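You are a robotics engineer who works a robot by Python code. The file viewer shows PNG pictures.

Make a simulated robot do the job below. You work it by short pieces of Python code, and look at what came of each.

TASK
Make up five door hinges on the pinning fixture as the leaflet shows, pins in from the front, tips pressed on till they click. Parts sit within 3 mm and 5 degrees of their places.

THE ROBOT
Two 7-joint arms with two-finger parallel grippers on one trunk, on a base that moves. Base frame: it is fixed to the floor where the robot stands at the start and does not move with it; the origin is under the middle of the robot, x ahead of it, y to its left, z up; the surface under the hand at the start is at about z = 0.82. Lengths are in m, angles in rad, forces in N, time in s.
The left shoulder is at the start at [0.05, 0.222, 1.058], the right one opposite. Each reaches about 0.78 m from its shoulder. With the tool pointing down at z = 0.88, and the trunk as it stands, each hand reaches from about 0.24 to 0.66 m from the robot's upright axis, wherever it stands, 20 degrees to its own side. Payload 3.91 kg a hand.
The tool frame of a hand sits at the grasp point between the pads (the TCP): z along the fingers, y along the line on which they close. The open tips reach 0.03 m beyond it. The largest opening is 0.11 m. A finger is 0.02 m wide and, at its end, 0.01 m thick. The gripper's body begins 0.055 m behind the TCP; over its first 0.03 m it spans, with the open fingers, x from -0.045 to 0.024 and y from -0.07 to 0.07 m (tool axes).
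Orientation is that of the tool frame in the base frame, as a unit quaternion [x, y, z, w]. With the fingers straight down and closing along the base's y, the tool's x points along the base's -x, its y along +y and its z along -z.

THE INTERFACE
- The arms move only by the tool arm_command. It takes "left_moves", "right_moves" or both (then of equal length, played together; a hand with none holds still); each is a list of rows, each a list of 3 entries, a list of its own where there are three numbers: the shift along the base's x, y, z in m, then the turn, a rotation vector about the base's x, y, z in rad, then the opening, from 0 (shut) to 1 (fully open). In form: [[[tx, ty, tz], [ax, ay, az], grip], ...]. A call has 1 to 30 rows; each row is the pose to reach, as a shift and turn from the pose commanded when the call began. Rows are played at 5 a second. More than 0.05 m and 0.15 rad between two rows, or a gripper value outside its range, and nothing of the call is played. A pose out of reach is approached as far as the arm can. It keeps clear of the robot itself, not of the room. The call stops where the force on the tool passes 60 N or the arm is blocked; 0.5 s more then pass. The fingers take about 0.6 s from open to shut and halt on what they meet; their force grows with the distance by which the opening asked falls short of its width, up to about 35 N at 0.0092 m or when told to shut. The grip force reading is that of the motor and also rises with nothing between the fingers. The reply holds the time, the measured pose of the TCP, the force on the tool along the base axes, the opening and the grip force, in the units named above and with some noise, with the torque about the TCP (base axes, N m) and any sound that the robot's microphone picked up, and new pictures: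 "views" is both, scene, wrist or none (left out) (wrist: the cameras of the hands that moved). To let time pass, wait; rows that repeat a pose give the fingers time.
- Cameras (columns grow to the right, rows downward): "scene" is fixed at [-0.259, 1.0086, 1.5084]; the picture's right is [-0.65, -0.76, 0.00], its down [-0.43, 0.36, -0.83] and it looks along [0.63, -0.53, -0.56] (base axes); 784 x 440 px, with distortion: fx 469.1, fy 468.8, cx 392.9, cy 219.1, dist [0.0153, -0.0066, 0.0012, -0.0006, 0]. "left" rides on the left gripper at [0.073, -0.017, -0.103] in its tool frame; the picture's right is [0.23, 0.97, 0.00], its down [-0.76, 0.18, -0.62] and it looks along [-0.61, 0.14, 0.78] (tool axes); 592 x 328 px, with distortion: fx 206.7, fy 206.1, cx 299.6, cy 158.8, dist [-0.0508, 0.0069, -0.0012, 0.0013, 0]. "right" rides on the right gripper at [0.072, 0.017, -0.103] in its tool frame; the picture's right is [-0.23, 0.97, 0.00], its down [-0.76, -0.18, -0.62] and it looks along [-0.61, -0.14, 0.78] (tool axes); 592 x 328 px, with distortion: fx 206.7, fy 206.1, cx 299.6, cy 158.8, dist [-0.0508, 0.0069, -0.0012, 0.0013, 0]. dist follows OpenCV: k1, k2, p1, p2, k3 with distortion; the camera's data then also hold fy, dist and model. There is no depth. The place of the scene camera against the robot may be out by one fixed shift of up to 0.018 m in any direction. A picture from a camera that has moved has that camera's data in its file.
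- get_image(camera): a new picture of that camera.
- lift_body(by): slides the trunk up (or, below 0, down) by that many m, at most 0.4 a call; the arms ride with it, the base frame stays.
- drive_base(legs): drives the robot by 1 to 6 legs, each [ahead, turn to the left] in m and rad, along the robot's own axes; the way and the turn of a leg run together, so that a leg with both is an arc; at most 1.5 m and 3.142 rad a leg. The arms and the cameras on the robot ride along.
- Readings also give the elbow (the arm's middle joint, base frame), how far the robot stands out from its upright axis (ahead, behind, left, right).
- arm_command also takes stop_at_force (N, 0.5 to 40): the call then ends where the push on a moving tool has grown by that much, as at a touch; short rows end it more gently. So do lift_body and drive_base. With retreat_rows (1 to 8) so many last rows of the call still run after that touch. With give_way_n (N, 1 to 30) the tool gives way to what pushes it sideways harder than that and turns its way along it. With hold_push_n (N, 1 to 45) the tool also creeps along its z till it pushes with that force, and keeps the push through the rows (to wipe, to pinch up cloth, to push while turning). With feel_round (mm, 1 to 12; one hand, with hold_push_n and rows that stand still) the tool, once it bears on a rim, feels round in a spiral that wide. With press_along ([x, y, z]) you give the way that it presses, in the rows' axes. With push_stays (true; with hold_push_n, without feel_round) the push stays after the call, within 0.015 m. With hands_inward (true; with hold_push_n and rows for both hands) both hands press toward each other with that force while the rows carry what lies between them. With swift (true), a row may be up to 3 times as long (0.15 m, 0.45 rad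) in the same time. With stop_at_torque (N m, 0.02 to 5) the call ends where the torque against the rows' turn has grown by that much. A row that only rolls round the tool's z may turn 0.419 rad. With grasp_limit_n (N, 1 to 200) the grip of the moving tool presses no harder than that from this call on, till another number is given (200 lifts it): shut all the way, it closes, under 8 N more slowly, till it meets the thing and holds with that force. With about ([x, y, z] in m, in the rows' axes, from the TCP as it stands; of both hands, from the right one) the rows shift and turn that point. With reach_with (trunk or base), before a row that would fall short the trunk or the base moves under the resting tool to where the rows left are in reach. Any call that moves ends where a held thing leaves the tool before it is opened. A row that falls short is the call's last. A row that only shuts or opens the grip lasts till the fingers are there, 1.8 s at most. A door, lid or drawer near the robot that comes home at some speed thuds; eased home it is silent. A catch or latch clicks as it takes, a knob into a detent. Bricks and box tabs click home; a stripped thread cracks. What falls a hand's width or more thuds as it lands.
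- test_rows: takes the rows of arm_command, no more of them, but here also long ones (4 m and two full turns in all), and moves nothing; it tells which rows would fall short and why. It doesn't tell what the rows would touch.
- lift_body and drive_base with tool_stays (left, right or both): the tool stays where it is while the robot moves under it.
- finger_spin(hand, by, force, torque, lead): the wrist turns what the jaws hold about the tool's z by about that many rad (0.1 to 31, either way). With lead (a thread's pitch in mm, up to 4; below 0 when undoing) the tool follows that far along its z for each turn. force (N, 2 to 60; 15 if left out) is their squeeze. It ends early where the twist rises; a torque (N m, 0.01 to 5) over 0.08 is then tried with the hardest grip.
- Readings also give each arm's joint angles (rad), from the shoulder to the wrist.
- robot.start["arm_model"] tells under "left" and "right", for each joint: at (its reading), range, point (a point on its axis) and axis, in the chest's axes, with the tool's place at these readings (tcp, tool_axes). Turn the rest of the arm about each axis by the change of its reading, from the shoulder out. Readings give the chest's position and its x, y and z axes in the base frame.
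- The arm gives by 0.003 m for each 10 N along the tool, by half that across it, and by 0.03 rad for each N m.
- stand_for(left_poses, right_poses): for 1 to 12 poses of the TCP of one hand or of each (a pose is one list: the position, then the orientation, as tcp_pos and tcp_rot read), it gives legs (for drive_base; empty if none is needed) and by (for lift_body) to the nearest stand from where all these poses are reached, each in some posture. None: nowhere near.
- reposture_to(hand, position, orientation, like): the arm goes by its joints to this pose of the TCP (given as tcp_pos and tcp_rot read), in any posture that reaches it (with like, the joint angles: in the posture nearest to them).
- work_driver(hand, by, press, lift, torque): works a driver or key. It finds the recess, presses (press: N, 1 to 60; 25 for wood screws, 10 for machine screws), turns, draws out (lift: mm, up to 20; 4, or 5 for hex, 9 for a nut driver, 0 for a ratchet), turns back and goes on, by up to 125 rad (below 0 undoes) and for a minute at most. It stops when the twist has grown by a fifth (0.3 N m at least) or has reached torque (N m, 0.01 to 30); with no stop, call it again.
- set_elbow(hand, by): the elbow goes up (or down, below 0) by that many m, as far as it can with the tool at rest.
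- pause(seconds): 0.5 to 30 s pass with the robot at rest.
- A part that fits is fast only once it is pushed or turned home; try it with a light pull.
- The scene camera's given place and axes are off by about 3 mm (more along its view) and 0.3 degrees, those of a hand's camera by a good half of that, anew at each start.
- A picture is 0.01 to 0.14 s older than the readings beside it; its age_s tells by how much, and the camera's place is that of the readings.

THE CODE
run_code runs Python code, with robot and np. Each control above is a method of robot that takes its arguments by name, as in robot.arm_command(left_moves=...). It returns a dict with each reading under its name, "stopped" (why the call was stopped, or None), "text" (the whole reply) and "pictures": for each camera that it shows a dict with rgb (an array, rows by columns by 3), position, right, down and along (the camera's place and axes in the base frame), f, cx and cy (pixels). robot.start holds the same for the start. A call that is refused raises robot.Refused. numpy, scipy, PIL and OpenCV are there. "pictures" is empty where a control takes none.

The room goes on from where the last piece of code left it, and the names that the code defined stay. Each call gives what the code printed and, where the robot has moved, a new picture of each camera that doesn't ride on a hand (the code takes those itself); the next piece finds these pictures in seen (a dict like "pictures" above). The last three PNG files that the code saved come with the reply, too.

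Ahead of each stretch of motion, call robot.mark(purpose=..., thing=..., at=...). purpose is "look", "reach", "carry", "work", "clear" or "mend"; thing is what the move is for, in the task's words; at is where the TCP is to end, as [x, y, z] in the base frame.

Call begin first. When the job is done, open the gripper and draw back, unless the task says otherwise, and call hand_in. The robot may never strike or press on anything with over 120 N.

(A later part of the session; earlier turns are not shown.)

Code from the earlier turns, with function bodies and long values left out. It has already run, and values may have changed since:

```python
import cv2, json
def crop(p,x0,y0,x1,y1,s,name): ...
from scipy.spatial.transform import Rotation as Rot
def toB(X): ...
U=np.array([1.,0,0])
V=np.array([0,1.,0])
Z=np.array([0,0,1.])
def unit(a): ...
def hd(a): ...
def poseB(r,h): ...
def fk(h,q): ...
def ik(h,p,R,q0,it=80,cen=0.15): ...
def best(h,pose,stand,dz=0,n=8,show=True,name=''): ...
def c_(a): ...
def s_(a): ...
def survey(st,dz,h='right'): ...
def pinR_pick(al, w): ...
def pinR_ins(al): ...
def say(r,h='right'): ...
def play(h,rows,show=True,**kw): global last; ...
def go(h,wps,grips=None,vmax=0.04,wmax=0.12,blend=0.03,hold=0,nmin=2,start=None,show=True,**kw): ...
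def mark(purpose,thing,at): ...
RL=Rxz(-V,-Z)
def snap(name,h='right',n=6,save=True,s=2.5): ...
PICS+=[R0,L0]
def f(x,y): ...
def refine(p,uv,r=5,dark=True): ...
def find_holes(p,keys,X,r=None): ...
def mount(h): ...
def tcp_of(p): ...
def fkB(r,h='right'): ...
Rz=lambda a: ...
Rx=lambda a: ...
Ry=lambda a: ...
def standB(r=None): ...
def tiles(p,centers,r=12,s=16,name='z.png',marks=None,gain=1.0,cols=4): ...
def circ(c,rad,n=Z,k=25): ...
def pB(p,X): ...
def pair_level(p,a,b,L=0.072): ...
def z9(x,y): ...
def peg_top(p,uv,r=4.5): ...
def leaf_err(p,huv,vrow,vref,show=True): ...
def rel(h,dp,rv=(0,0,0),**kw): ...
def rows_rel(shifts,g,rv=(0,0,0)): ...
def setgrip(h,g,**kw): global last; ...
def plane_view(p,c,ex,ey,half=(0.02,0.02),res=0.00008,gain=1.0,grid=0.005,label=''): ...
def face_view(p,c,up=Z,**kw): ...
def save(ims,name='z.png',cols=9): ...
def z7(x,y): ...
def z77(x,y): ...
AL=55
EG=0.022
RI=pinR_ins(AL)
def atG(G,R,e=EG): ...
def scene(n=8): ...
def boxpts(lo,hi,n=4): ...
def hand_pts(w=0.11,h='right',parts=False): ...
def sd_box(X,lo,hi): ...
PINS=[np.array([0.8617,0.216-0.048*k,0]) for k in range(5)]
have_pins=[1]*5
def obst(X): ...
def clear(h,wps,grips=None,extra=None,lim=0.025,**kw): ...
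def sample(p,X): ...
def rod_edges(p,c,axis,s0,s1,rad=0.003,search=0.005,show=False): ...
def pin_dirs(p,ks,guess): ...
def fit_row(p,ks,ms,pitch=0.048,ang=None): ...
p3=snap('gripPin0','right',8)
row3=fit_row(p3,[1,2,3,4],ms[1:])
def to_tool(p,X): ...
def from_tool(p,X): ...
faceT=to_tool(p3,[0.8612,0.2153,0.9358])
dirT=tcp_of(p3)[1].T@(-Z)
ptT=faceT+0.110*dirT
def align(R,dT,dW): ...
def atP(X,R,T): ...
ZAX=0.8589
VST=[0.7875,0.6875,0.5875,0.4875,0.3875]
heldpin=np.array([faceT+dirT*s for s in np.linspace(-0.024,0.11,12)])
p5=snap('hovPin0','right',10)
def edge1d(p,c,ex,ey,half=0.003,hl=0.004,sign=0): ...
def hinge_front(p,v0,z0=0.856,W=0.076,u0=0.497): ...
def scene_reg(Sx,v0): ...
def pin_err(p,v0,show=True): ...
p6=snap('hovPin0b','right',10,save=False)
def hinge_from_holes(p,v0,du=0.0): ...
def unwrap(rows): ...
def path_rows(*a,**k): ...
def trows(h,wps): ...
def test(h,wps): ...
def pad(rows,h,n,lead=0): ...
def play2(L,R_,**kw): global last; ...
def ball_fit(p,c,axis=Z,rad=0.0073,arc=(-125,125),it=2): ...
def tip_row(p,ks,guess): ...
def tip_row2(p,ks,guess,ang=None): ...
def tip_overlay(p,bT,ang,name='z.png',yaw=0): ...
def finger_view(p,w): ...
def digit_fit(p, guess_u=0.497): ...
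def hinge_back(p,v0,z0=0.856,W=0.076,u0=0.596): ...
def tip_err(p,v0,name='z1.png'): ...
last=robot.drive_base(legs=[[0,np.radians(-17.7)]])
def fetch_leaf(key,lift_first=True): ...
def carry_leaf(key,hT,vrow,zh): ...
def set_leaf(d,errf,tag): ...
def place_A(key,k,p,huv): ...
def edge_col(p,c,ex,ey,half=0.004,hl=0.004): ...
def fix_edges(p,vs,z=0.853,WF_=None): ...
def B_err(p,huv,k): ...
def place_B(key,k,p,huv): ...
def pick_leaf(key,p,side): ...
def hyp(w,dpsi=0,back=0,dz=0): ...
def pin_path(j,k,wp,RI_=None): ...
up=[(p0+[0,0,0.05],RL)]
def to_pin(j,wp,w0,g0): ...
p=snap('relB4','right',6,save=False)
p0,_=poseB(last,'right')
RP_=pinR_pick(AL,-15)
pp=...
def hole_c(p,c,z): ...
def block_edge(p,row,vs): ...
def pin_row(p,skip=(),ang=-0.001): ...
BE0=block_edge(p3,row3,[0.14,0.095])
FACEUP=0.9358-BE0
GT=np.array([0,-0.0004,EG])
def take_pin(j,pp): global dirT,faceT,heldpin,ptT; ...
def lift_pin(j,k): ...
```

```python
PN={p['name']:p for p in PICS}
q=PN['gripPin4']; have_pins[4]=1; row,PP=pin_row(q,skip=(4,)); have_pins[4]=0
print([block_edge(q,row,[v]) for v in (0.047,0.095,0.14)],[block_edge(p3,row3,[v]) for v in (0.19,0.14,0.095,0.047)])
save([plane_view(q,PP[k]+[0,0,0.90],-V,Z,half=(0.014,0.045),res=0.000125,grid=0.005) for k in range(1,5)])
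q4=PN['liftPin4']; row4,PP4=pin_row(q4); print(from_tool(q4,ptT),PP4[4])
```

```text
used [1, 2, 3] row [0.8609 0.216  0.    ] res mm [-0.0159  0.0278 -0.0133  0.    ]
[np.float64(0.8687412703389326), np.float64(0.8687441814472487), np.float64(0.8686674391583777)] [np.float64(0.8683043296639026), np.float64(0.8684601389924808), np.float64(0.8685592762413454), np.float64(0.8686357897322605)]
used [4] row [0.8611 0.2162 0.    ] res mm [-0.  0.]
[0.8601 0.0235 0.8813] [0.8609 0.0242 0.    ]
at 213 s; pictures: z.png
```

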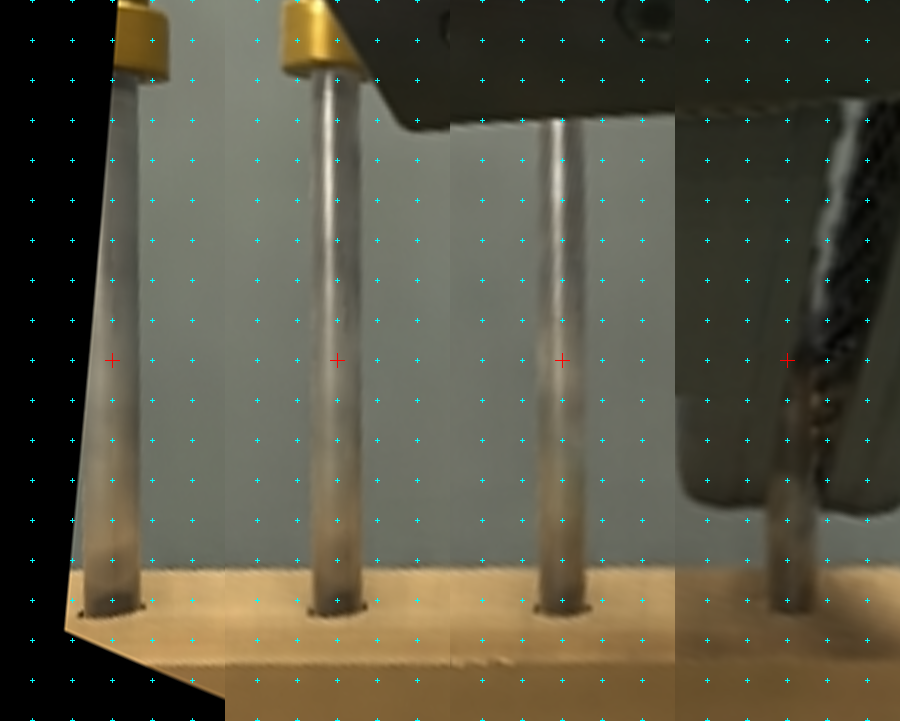

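```python
def carry_pin(j,k,wp,run=True):
    RIa=align(RI,dirT,U)
    w=[atG((0.70,max(PINS[j][1],0.10)+0.03,0.975),Rz(20)@pinR_pick(42,wp)),((0.52,0.5*(0.25+VST[k]),0.985),Rz(-10)@RL),atP((0.47,VST[k]-0.02,0.895),RIa,ptT),atP((0.4885,VST[k],ZAX+0.0012),RIa,ptT)]
    clear('right',w,extra=heldpin,vmax=0.045,wmax=0.135,lim=0.015); test('right',w+[atP((0.55,VST[k],ZAX),RIa,ptT)])
    if run: go('right',w,vmax=0.045,wmax=0.135); print('elbow',toB(last['right_elbow']))
def point_end(p):
    pt=from_tool(p,ptT); dW=tcp_of(p)[1]@dirT
    m,w,off=rod_edges(p,pt,dW,-0.02,-0.008,search=0.002); pt=pt+(m-(pt-0.014*dW))
    ex=unit(np.cross(dW,toB(p['position'])-pt))
    e=edge1d(p,pt,dW,ex,half=0.0028,hl=0.0006,sign=-1); return (e-pt)@dW,off
sv=(faceT,dirT,ptT)
faceT,dirT=to_tool(p3,[0.8612,0.2153,0.9358]),tcp_of(p3)[1].T@(-Z); ptT=faceT+0.11*dirT
print('first pin end',point_end(p5),point_end(p6)); END0=point_end(p5)[0]
faceT,dirT,ptT=sv
carry_pin(4,1,-15)
p5b=snap('hovPin4','right',10); print(point_end(p5b)); e=pin_err(p5b,VST[1])
lq=snap('Lobs','left',8)
```

```text
first pin end (np.float64(0.00017808676407985355), np.float64(0.00012499999999995674)) (np.float64(0.00012869046848934797), np.float64(0.00012499999999995674))
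32 rows; near: {('held', 'block'): (np.float64(0.0137), 0), ('held', 'fixture'): (np.float64(0.0055), 31)}
TEST: every row is in reach
t=220.6 stop=None p=[0.4093 0.6884 0.8784] x=[ 0.8211 -0.0035  0.5707] z=[ 0.5707  0.0063 -0.8211] F=[ 0.3249  0.5426 -0.5   ] M=[-0.0271  0.0162 -0.02  ] w=0.0047 ff=35.2 q=[1.798, 0.038, -1.855, 1.847, 1.237, -1.623, -0.878]
   >> right joints allow a turn about the tool's z of: [4.014, -2.094]
elbow [0.4455 0.4548 1.1239]
(np.float64(-0.0007017643615910002), np.float64(-0.0004750000000000396))
bore [0.4972 0.6887 0.8583] point [0.4918 0.688  0.8581] seen off -0.48 dir [ 1.      0.0004 -0.0043] ERR [5.4105 0.3023 0.1612]
at 221 s; pictures: scene, right_cam.png, z.png, left_cam.png
```

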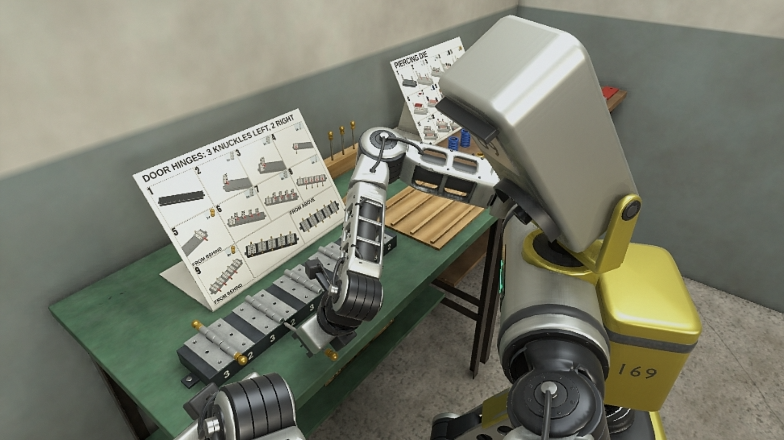

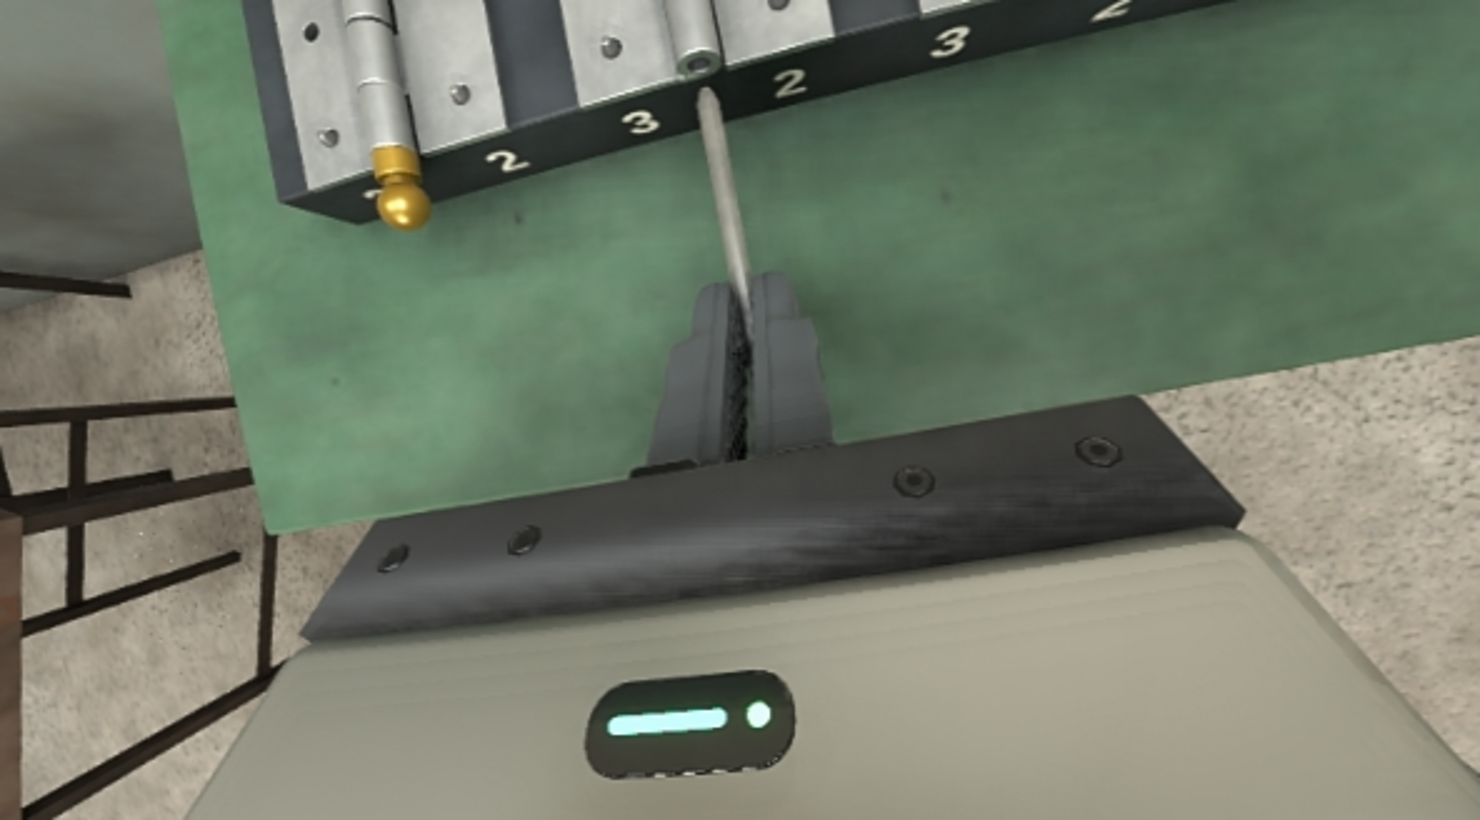

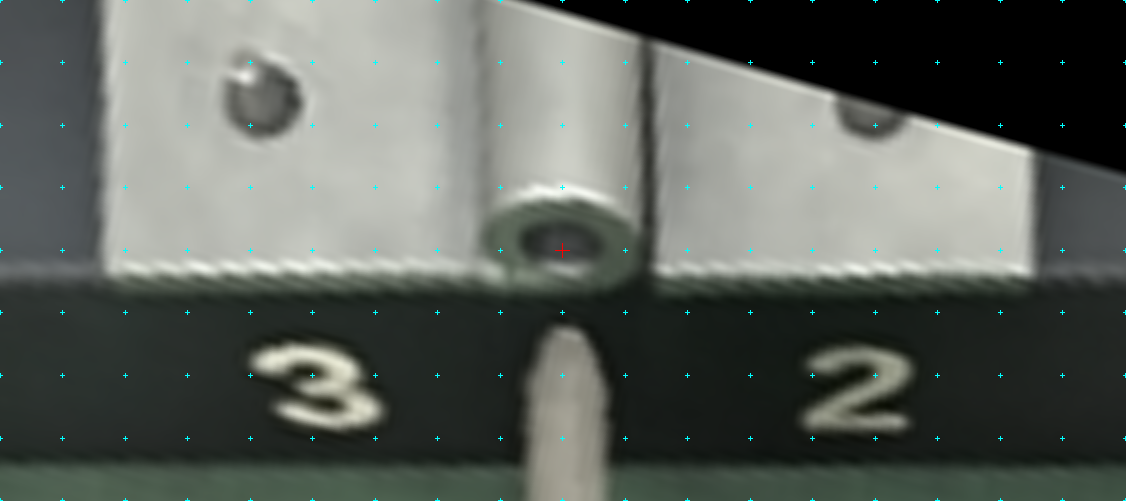

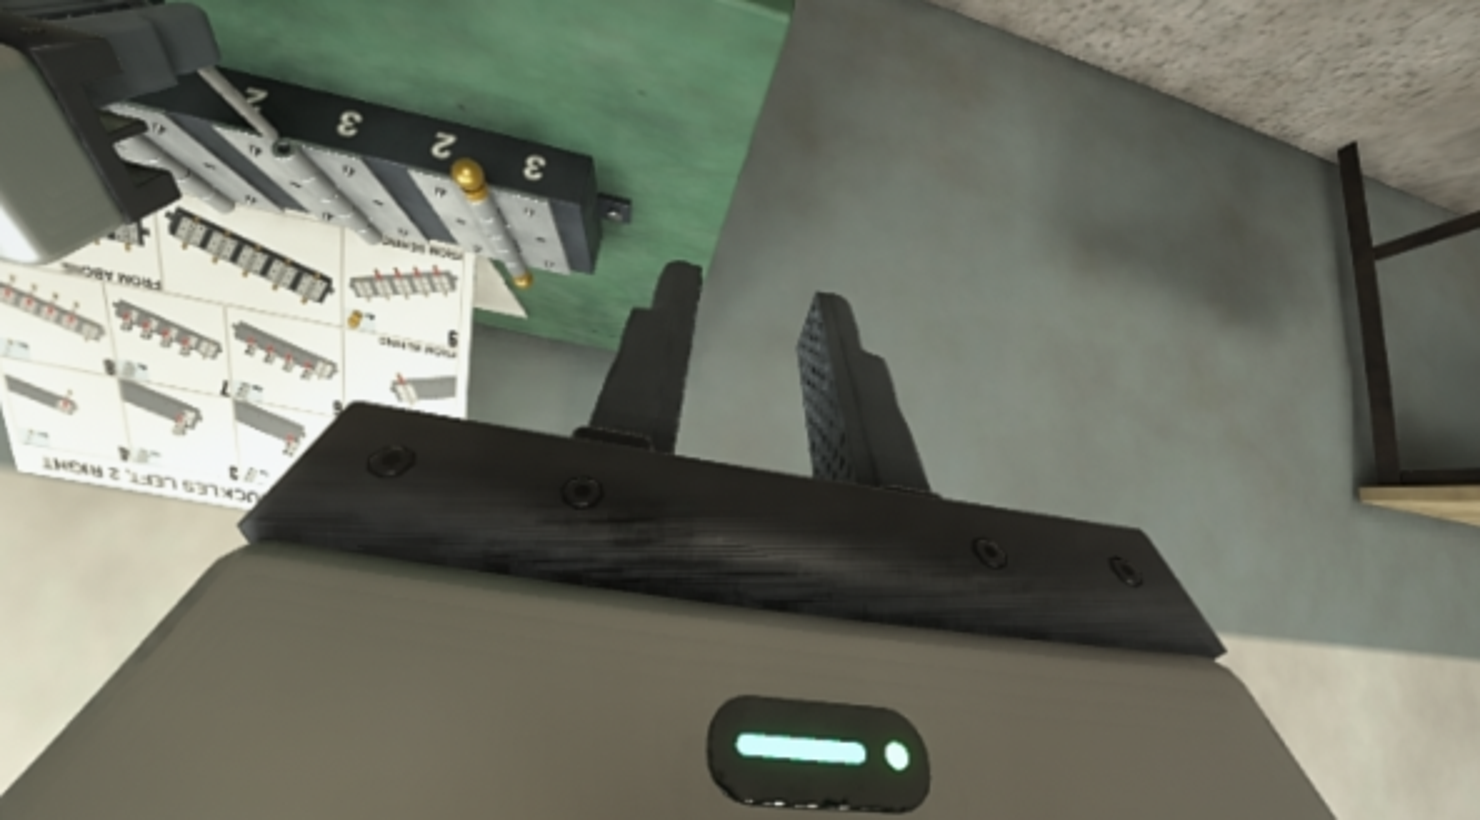

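```python
def side_check(q,c0,name=None,s0=-0.022,s1=-0.013):
    o=toB(q['position']); n_=unit(np.cross(c0-o,U))
    a=rod_edges(q,c0,U,s0,s1,search=0.004); b=rod_edges(q,c0,U,s0-0.025,s1-0.025,search=0.004)
    print('n',n_,'pin offset along n',round((a[0]-c0)@n_*1000,2),'w',round(a[1]*1000,1),' further back',round((b[0]-c0)@n_*1000,2),'w',round(b[1]*1000,1))
    return plane_view(q,c0,n_,U,half=(0.02,0.05),res=0.0001,grid=0.005,gain=1.3),n_
def reg_left(q,v0):
    c0=np.array([0.495,v0,ZAX]); uv=pB(q,c0)[0]
    w=plane_view(q,c0,V,Z,half=(0.006,0.006),res=0.0001,grid=0).astype(float).mean(2)
    w=cv2.GaussianBlur(w,(0,0),12); 
    return w
Sx=scene(10); Sq,c0=scene_reg(Sx,VST[1]); a,n1=side_check(Sq,c0)
cL=np.array([0.495,VST[1],ZAX])
b,n2=side_check(lq,cL)
c=plane_view(lq,cL,-V,Z,half=(0.02,0.05),res=0.0001,grid=0.005,gain=1.3)
save([a,b,c])
```

```text
reg [array([-0.9227,  0.7373]), array([-0.8777,  1.1084])]
n [ 0.     -0.8682  0.4962] pin offset along n -0.28 w 6.2  further back -1.48 w 5.5
n [ 0.     -0.5486  0.8361] pin offset along n -2.1 w 6.3  further back -2.08 w 6.3
at 221 s; pictures: z.png
```

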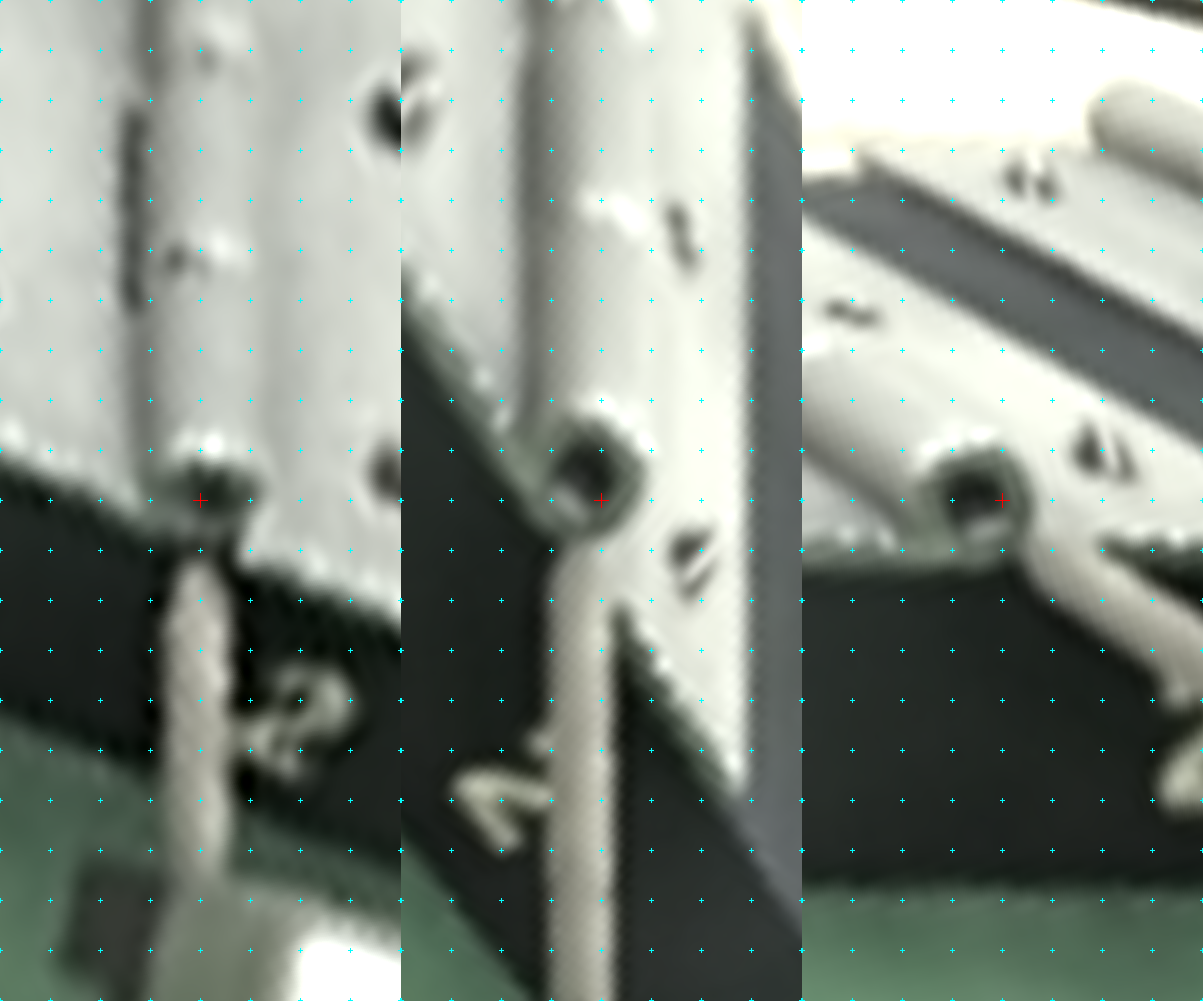

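```python
def insert_pin(k,e):
    tot=e[0]+0.051; n=int(np.ceil(tot/0.005))
    mark('work','pin',poseB(last,'right')[0]+[tot,0,0])
    rows=rows_rel([(0.002,e[1],e[2])]+[(tot*i/n,e[1],e[2]) for i in range(1,n+1)],0.0)
    r=play('right',rows,stop_at_force=8); assert not r['stopped']
def home_pin(k,v0=None):
    p0,_=poseB(last,'right')
    mark('reach','pin head',p0+[-0.0585,0,0])
    rows=rows_rel([(0,0,0)]*2,0.25)+rows_rel([(-0.012,-0.0002,0),(-0.035,-0.0005,0),(-0.053,-0.0007,0),(-0.0585,-0.0007,0)],0.25)
    play('right',rows,show=False)
    p8=snap('atHead%d'%k,'right',8,save=False)
    G=from_tool(p8,GT); bore,yw=hinge_front(p8,VST[k])
    c,r_,er=ball_fit(p8,bore+[-0.076,0,-0.001],axis=-U,arc=(-120,120))
    print('G-bore',(G-bore)*1000,'ball-bore',(c-bore)*1000,round(r_*1000,2),round(er,2))
    save([plane_view(p8,bore-[0.05,0,0],-V,U,half=(0.02,0.05),res=0.00015,grid=0.005)],'head.png')
    sh=np.array([c[0]-G[0],c[1]-G[1],0]); assert abs(sh[0])<0.004 and abs(sh[1])<0.003 and er<0.6
    sh=np.where(np.abs(sh)>0.0007,sh*0.75,0); sh[0]=min(sh[0],0.001)
    play('right',rows_rel([sh],0.16)+rows_rel([sh]*2,0.0),show=False); assert 0.0115<last['right_width']<0.014
    tot=(bore-c)[0]-0.017+0.004; n=int(np.ceil(tot/0.005)); dv=(bore-c)[1]
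    mark('work','pin',poseB(last,'right')[0]+[tot-0.004,0,0])
    rows=rows_rel([(tot*i/n,dv*0.7*i/n,0.0009*min(1,i/8)) for i in range(1,n+1)],0.0)
    play('right',rows,stop_at_force=10)
    p9=snap('homePin%d'%k,'right',8,save=False); c9=hinge_from_holes(p9,VST[k])
    save([plane_view(p9,c9-[0.03,0,0],-V,U,half=(0.045,0.05),res=0.00012,grid=0.005)],'home.png')
insert_pin(1,np.array([0.0055,0.0003,0.0007])); home_pin(1)
```

```text
t=223.6 stop=None p=[0.4651 0.689  0.877 ] x=[ 0.8212 -0.0048  0.5706] z=[ 0.5706  0.0038 -0.8212] F=[-0.5098  0.0104  0.3   ] M=[ 0.0586 -0.013  -0.01  ] w=0.0047 ff=34.5 q=[1.789, 0.124, -1.881, 1.752, 1.197, -1.546, -1.033]
   >> right joints allow a turn about the tool's z of: [4.363, -1.92]
G-bore [-77.5314  -0.9477   0.7191] ball-bore [-76.5956  -0.5392  -1.1242] 6.92 0.2
t=229.7 stop=None p=[0.4677 0.6882 0.8795] x=[ 0.8235 -0.0043  0.5673] z=[ 0.5673  0.0023 -0.8235] F=[-5.9318 -1.3503  2.1   ] M=[ 0.0075  0.0803 -0.02  ] w=0.0126 ff=35.1 q=[1.794, 0.131, -1.88, 1.745, 1.204, -1.539, -1.051]
   >> right joints allow a turn about the tool's z of: [4.363, -1.92]
at 230 s; pictures: scene, head.png, home.png
```

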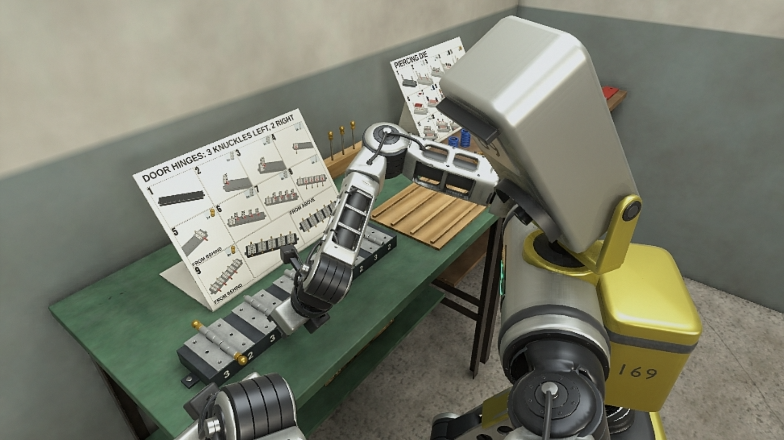

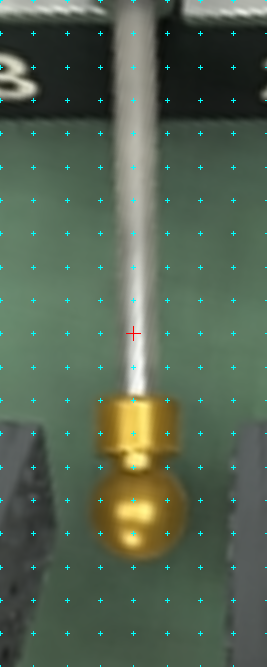

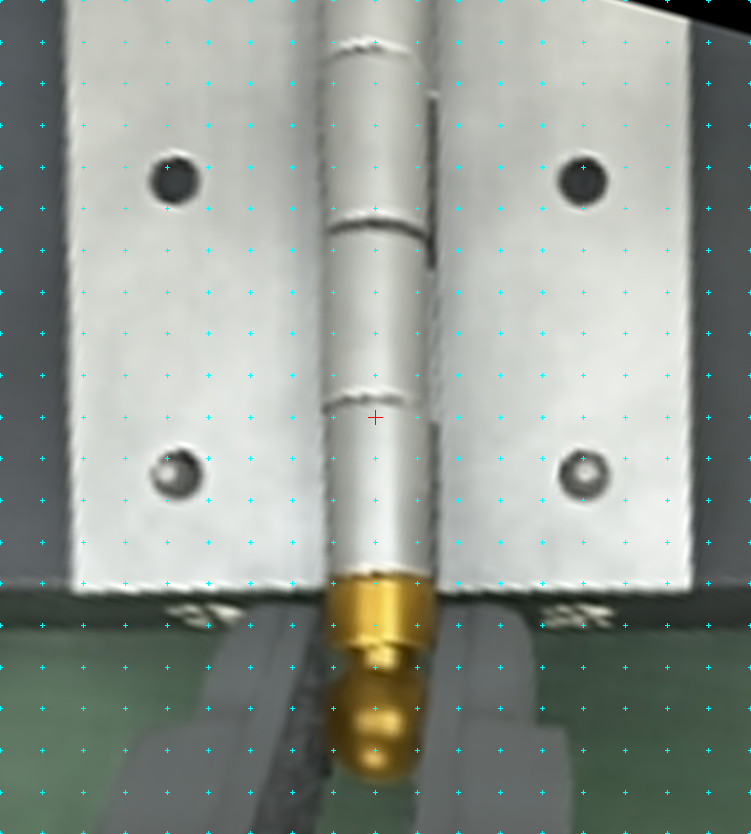

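```python
def leave_head():
    mark('clear','pin',poseB(last,'right')[0]+[-0.025,0,0.03])
    play('right',rows_rel([(-0.002,0,0)],0.2)+rows_rel([(-0.003,0,0)],0.25),show=False)
def from_head_to_pin(j,wp):
    p0,R0_=poseB(last,'right'); RP_=pinR_pick(AL,wp)
    return to_pin(j,wp,[(p0+[-0.012,0,0.035],R0_),((0.50,0.5*(p0[1]+0.25),0.965),Rz(-5)@RL),((0.66,max(PINS[j][1],0.1)+0.05,0.955),Rz(20)@pinR_pick(40,wp))],[0.25]*3)
leave_head()
pp=from_head_to_pin(3,-10)
take_pin(3,pp); lift_pin(3,2)
```

```text
31 rows; near: {('finger', 'fixture'): (np.float64(0.0107), 0), ('finger', 'block'): (np.float64(0.0134), 30), ('finger', 'pin3'): (np.float64(0.0125), 30)}
TEST: every row is in reach
t=237.2 stop=None p=[0.8119 0.0814 0.9083] x=[-0.5638  0.0996 -0.8199] z=[ 0.8066 -0.1469 -0.5725] F=[ 0.6299 -0.8563  0.4   ] M=[-0.0315 -0.0033  0.02  ] w=0.0273 ff=0.1 q=[1.655, 1.393, -1.85, 1.094, 1.15, -0.524, 0.646]
   >> right joints allow a turn about the tool's z of: [2.269, -3.665]
used [0, 1, 2, 3, 4] row [0.8599 0.2144 0.    ] res mm [ 0.2033  0.1033 -0.2337 -0.5455  0.555   0.    ]
block 0.8703986726032067 shift [30.2675 -5.9087 -1.4107]
used [0, 1, 2, 3, 4] row [0.8613 0.2169 0.    ] res mm [-0.3465  0.4168  0.0728 -0.1972  0.0075  0.    ]
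lateral -0.6974642930281869
t=239.9 stop=None p=[0.8425 0.0748 0.9072] x=[-0.5641  0.1016 -0.8194] z=[ 0.8068 -0.1434 -0.5732] F=[ 0.617   1.3998 -0.2   ] M=[ 0.0976 -0.0216  0.03  ] w=0.0048 ff=34.6 q=[1.592, 1.251, -1.822, 0.829, 1.403, -0.473, 0.403]
   >> right joints allow a turn about the tool's z of: [2.618, -3.316]
used [0, 1, 2, 4] row [0.8593 0.2163 0.    ] res mm [-1.3638  1.2462  0.4712 -0.6495  0.    ]
faceT [-0.0323  0.0004 -0.0037] dirT [ 0.8208 -0.0016  0.5712] ptT [0.058  0.0002 0.0592]
t=241.6 stop=None p=[0.8438 0.0745 0.9613] x=[-0.5618  0.102  -0.821 ] z=[ 0.8078 -0.1463 -0.571 ] F=[-0.6723 -0.2609 -0.4   ] M=[0.   0.   0.01] w=0.0048 ff=35.1 q=[1.707, 1.265, -1.758, 0.845, 1.363, -0.621, 0.339]
   >> right joints allow a turn about the tool's z of: [2.618, -3.316]
at 242 s; pictures: scene, right_cam.png, pt.png
```

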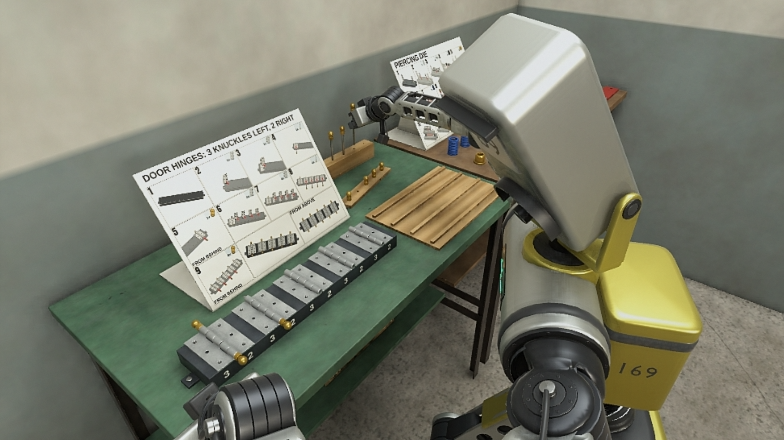

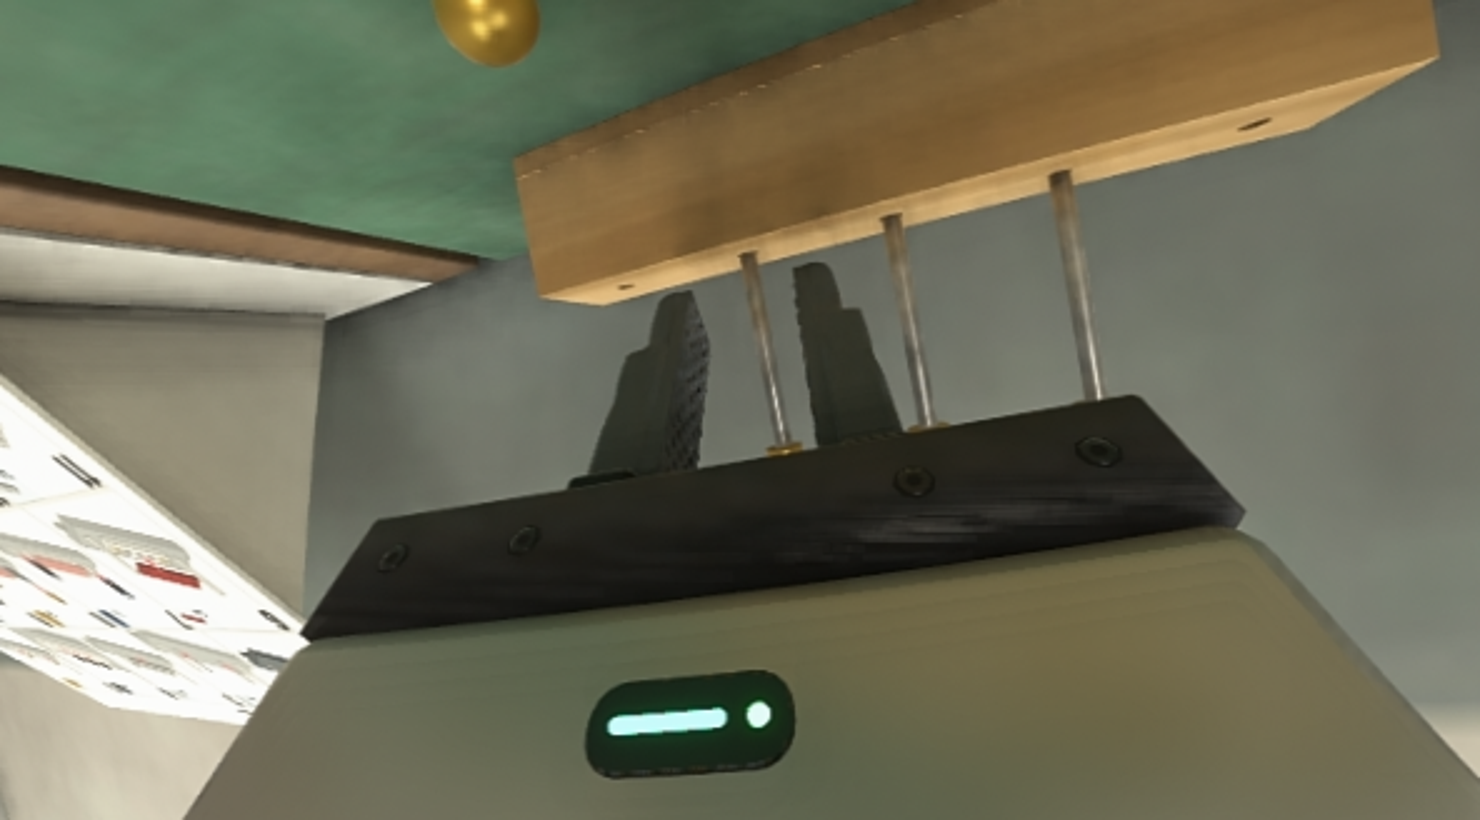

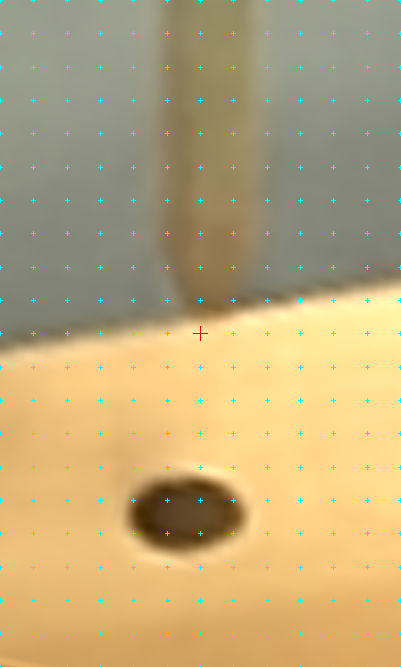

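```python
PK={p['name']:p for p in PICS}
def pin_meas(p,ks):
    out=[]
    for k in ks:
        uv=pB(p,PINS[k]+[0,0,0.872])[0]
        if not(12<uv[0]<580 and 8<uv[1]<300): continue
        m,w,off=rod_edges(p,np.r_[PINS[k][:2],0],Z,0.872,0.878,search=0.004)
        print(k,uv.round(0),m,round(w*1000,2),round(off*1000,2))
        if 0.005<w<0.0066: out.append((k,m))
    return out
for nm,ks in (('atPin4',[1,2,3]),('gripPin4',[1,2,3]),('atPin3',[1,2,3]),('gripPin3',[1,2,3])):
    p=PK[nm]; print(nm, tcp_of(p)[0], toB(p['position']))
    o=pin_meas(p,ks)
    if len(o)>=2:
        row=fit_row(p,[k for k,_ in o],np.array([m for _,m in o]),ang=-0.001); print(row)
ims=[]
for nm in ('liftPin0','liftPin4','liftPin3'):
    p=PK[nm]; c=from_tool(p,ptT); dW=tcp_of(p)[1]@dirT
    ims.append(plane_view(p,c,np.cross(dW,unit(toB(p['position'])-c))*-1,-dW,half=(0.012,0.02),res=0.00006,grid=0.002,gain=1.5,label=nm))
save(ims,'pt.png')
crop(PK['gripPin3'],0,0,592,328,2.5,'g3.png')
print(dirT,faceT,ptT)
```

```text
atPin4 [0.8445 0.0307 0.9068] [0.726  0.0795 0.9067]
1 [566.  23.] [0.8623 0.168  0.875 ] 5.6 -0.7
2 [450.  55.] [0.8625 0.1198 0.875 ] 5.55 -0.38
3 [360.  81.] [0.8625 0.0716 0.875 ] 5.7 -0.15
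row [0.8618 0.2156 0.    ] res mm [-0.0297  0.052  -0.025   0.    ]
[0.8618 0.2156 0.    ]
gripPin4 [0.8432 0.0285 0.908 ] [0.7247 0.0772 0.9079]
1 [570.  20.] [0.8619 0.1686 0.875 ] 5.75 -1.48
2 [453.  53.] [0.8623 0.1204 0.875 ] 5.75 -1.03
3 [364.  78.] [0.8625 0.0719 0.875 ] 5.7 -0.5
row [0.8609 0.216  0.    ] res mm [-0.0159  0.0278 -0.0133  0.    ]
[0.8609 0.216  0.    ]
atPin3 [0.8439 0.0763 0.9072] [0.7218 0.115  0.9066]
1 [447.  59.] [0.8621 0.1688 0.875 ] 5.45 -1.53
2 [362.  81.] [0.8625 0.1209 0.875 ] 5.7 -1.5
3 [292. 100.] [0.8629 0.0726 0.875 ] 6.0 -1.25
row [0.8622 0.2169 0.    ] res mm [ 0.0164 -0.0307  0.016   0.    ]
[0.8622 0.2169 0.    ]
gripPin3 [0.8439 0.0747 0.908 ] [0.7218 0.1134 0.9074]
1 [449.  57.] [0.8624 0.1682 0.875 ] 5.6 -0.85
2 [364.  79.] [0.8626 0.12   0.875 ] 5.8 -0.6
3 [294.  98.] [0.8623 0.0709 0.875 ] 5.8 0.55
row [0.8605 0.2156 0.    ] res mm [ 0.1528 -0.2824  0.146   0.    ]
[0.8605 0.2156 0.    ]
[ 0.8208 -0.0016  0.5712] [-0.0323  0.0004 -0.0037] [0.058  0.0002 0.0592]
at 242 s; pictures: pt.png, g3.png
```

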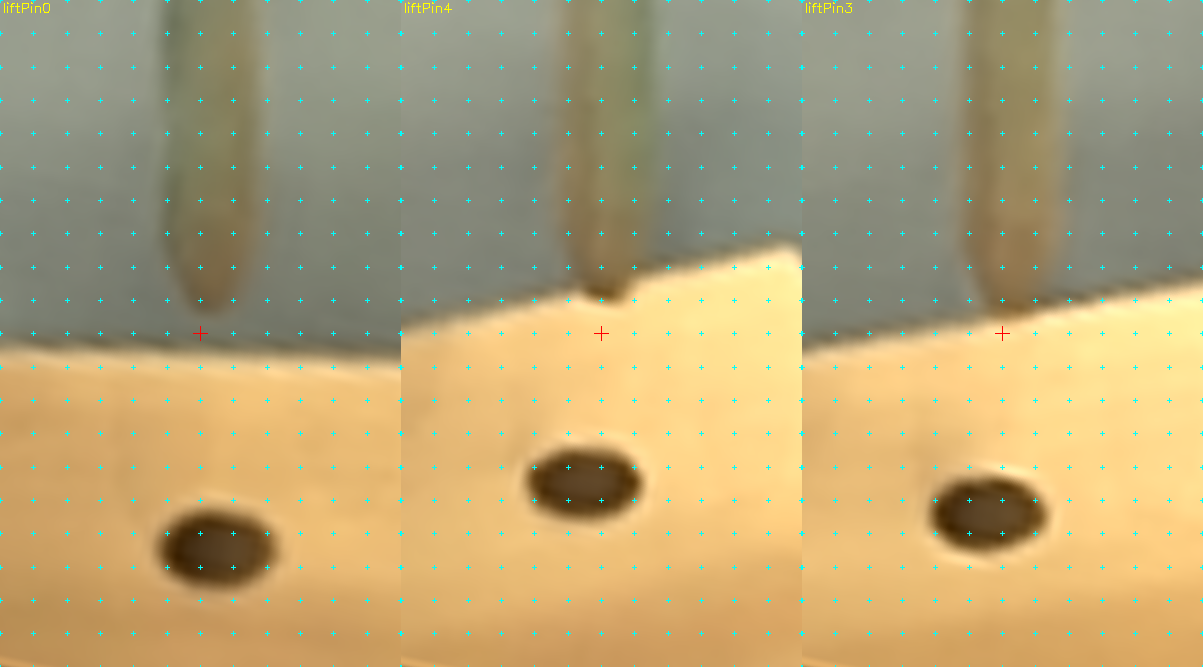

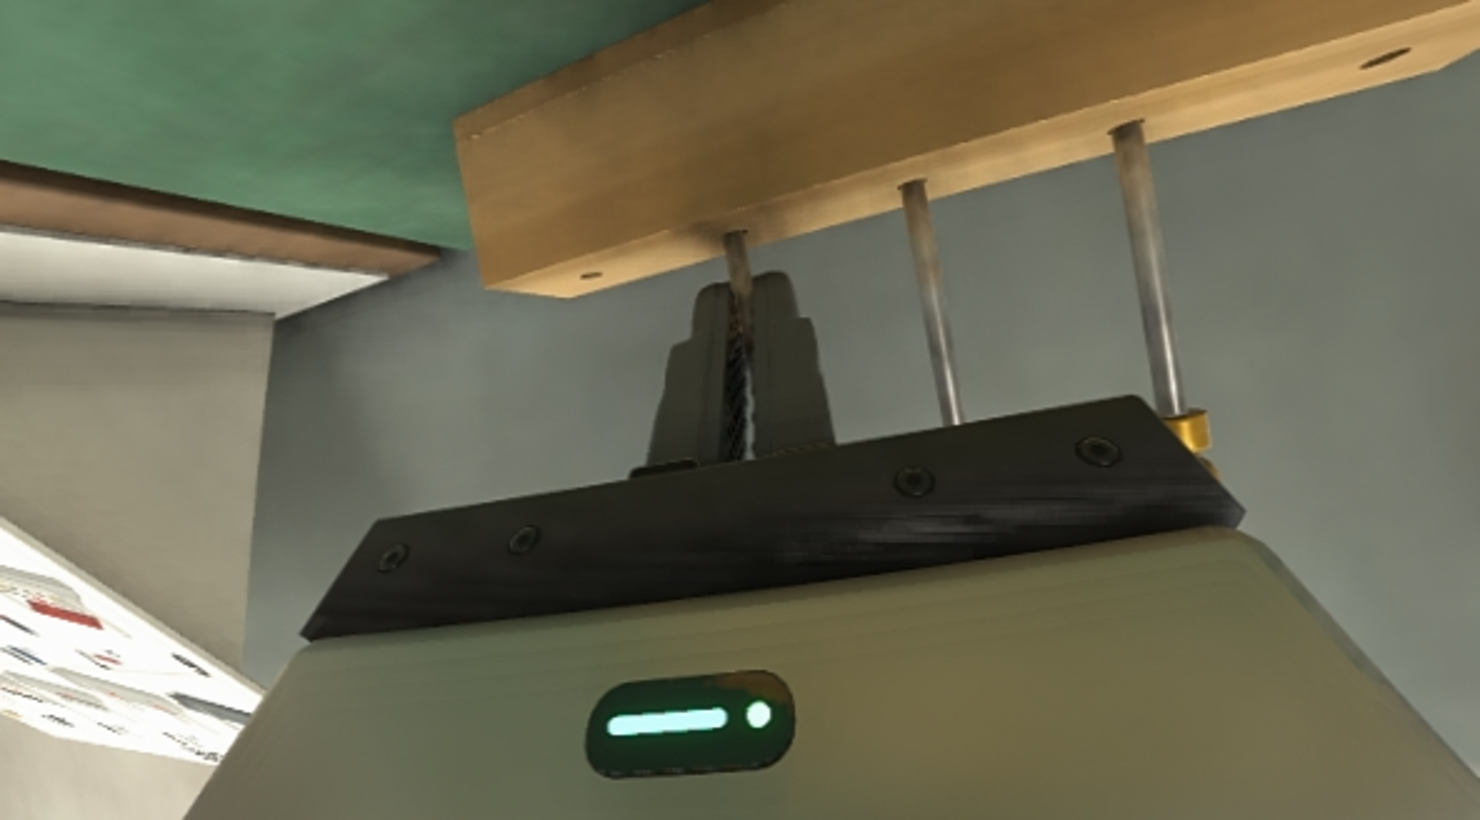

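```python
def est(nm,j,ks):
    p=PK[nm]; o=[]
    for k in ks:
        m,w,off=rod_edges(p,np.r_[PINS[k][:2],0],Z,0.872,0.878,search=0.004); o.append((k,m))
    row=fit_row(p,[k for k,_ in o],np.array([m for _,m in o]),ang=-0.001)
    PP=np.r_[row[:2]+j*0.048*np.array([np.sin(-0.001),-1]),0]
    vs=[PP[1]+dv for dv in (0.024,0.07)] if j>1 else [PP[1]-0.024,PP[1]-0.07]
    be=block_edge(p,row,vs); fT=to_tool(p,np.r_[PP[:2],be+FACEUP]); dT=tcp_of(p)[1].T@(-Z)
    pt=fT+0.11*dT
    print(nm,'be',round(be,4),'faceT',fT,'ptT',pt,'dirT',dT); return fT,dT,pt
r4=est('gripPin4',4,[1,2,3]); r4a=est('atPin4',4,[1,2,3]); r3a=est('atPin3',3,[1,2,3]); r3=est('gripPin3',3,[1,2])
r0=est('gripPin0',0,[1,2,3])
for nm,r in (('liftPin4',r4),('hovPin4',r4),('liftPin3',r3a),('liftPin3',r3),('liftPin0',r0),('hovPin0',r0)):
    ptT,dirT=r[2],r[1]; print(nm,np.array(point_end(PK[nm]))*1000)
```

```text
row [0.8609 0.216  0.    ] res mm [-0.0159  0.0278 -0.0133  0.    ]
gripPin4 be 0.8688 faceT [-0.0334  0.0002 -0.0013] ptT [ 0.0566 -0.      0.0619] dirT [ 0.8184 -0.0018  0.5747]
row [0.8618 0.2156 0.    ] res mm [-0.0297  0.052  -0.025   0.    ]
atPin4 be 0.8678 faceT [-0.0337 -0.0024 -0.0012] ptT [ 0.0563 -0.0026  0.062 ] dirT [ 0.8184 -0.0012  0.5746]
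row [0.8622 0.2169 0.    ] res mm [ 0.0164 -0.0307  0.016   0.    ]
atPin3 be 0.8679 faceT [-0.0335 -0.0002 -0.0008] ptT [ 0.0568 -0.0003  0.062 ] dirT [ 0.8207 -0.0009  0.5714]
row [0.8618 0.216  0.    ] res mm [-0. -0.  0.]
gripPin3 be 0.8686 faceT [-0.0331  0.0004 -0.0011] ptT [0.0572 0.0003 0.0617] dirT [ 0.8208 -0.0016  0.5712]
row [0.8613 0.2154 0.    ] res mm [ 0.0092 -0.0207  0.0121  0.    ]
gripPin0 be 0.8683 faceT [-0.0332 -0.0001 -0.0024] ptT [ 0.0567 -0.0006  0.0608] dirT [ 0.8179 -0.0051  0.5754]
liftPin4 [-1.7967 -0.55  ]
hovPin4 [-0.6502 -0.475 ]
liftPin3 [ 1.5192 -0.25  ]
liftPin3 [ 1.0622 -0.7   ]
liftPin0 [ 1.3125 -0.    ]
hovPin0 [ 0.0735 -0.    ]
at 242 s; pictures: none, as the robot has not moved
```

```python
faceT,dirT,ptT=r3
heldpin=np.array([faceT+dirT*s for s in np.linspace(-0.024,0.11,12)])
def pin_row(p,skip=(),ang=-0.001,holes=False):
    ks=[];ms=[]
    for k in range(5):
        uv=pB(p,PINS[k]+[0,0,0.872])[0]
        if k in skip or not(12<uv[0]<580 and 8<uv[1]<300): continue
        if have_pins[k]:
            m,w,off=rod_edges(p,np.r_[PINS[k][:2],0],Z,0.872,0.878,search=0.004)
            if not 0.005<w<0.0066: continue
        elif holes: m=hole_c(p,PINS[k],0.868)
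        else: continue
        ks.append(k);ms.append(m)
    print('used',ks,end=' '); row=fit_row(p,ks,np.array(ms),ang=ang); row[2]=ang
    return row,[np.r_[row[:2]+k*0.048*np.array([np.sin(ang),-np.cos(ang)]),0] for k in range(5)]
mark('carry','pin',atP((0.546,VST[2],ZAX),RI,ptT)[0])
carry_pin(3,2,-10)
p=snap('hovPin3','right',8)
print(point_end(p)); e=pin_err(p,VST[2])
Lq=snap('Lobs3','left',8,save=False)
bore,_=hinge_front(p,VST[2])
im,n_=side_check(Lq,np.array([0.495,VST[2],ZAX]))
save([im],'side.png')
```

```text
31 rows; near: {('held', 'block'): (np.float64(0.0129), 0), ('held', 'fixture'): (np.float64(0.0055), 30)}
TEST: every row is in reach
t=248.6 stop=None p=[0.4056 0.5865 0.8808] x=[ 0.8206 -0.0043  0.5715] z=[ 0.5715 -0.0046 -0.8206] F=[ 0.4018 -0.4986 -0.2   ] M=[-0.0076  0.0119 -0.02  ] w=0.0048 ff=35.1 q=[1.847, 0.311, -1.901, 2.246, 1.203, -1.658, -0.752]
   >> right joints allow a turn about the tool's z of: [3.84, -2.269]
elbow [0.4707 0.3747 1.1331]
(np.float64(-1.661055917967314e-05), np.float64(-0.0008500000000000374))
bore [0.4966 0.5891 0.8576] point [0.488  0.5849 0.8608] seen off -0.85 dir [ 1.     -0.0032 -0.0027] ERR [ 8.5432  3.394  -3.2879]
n [ 0.     -0.4114  0.9115] pin offset along n 1.67 w 6.2  further back -5.88 w 5.4
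at 249 s; pictures: scene, right_cam.png, z.png, side.png
```

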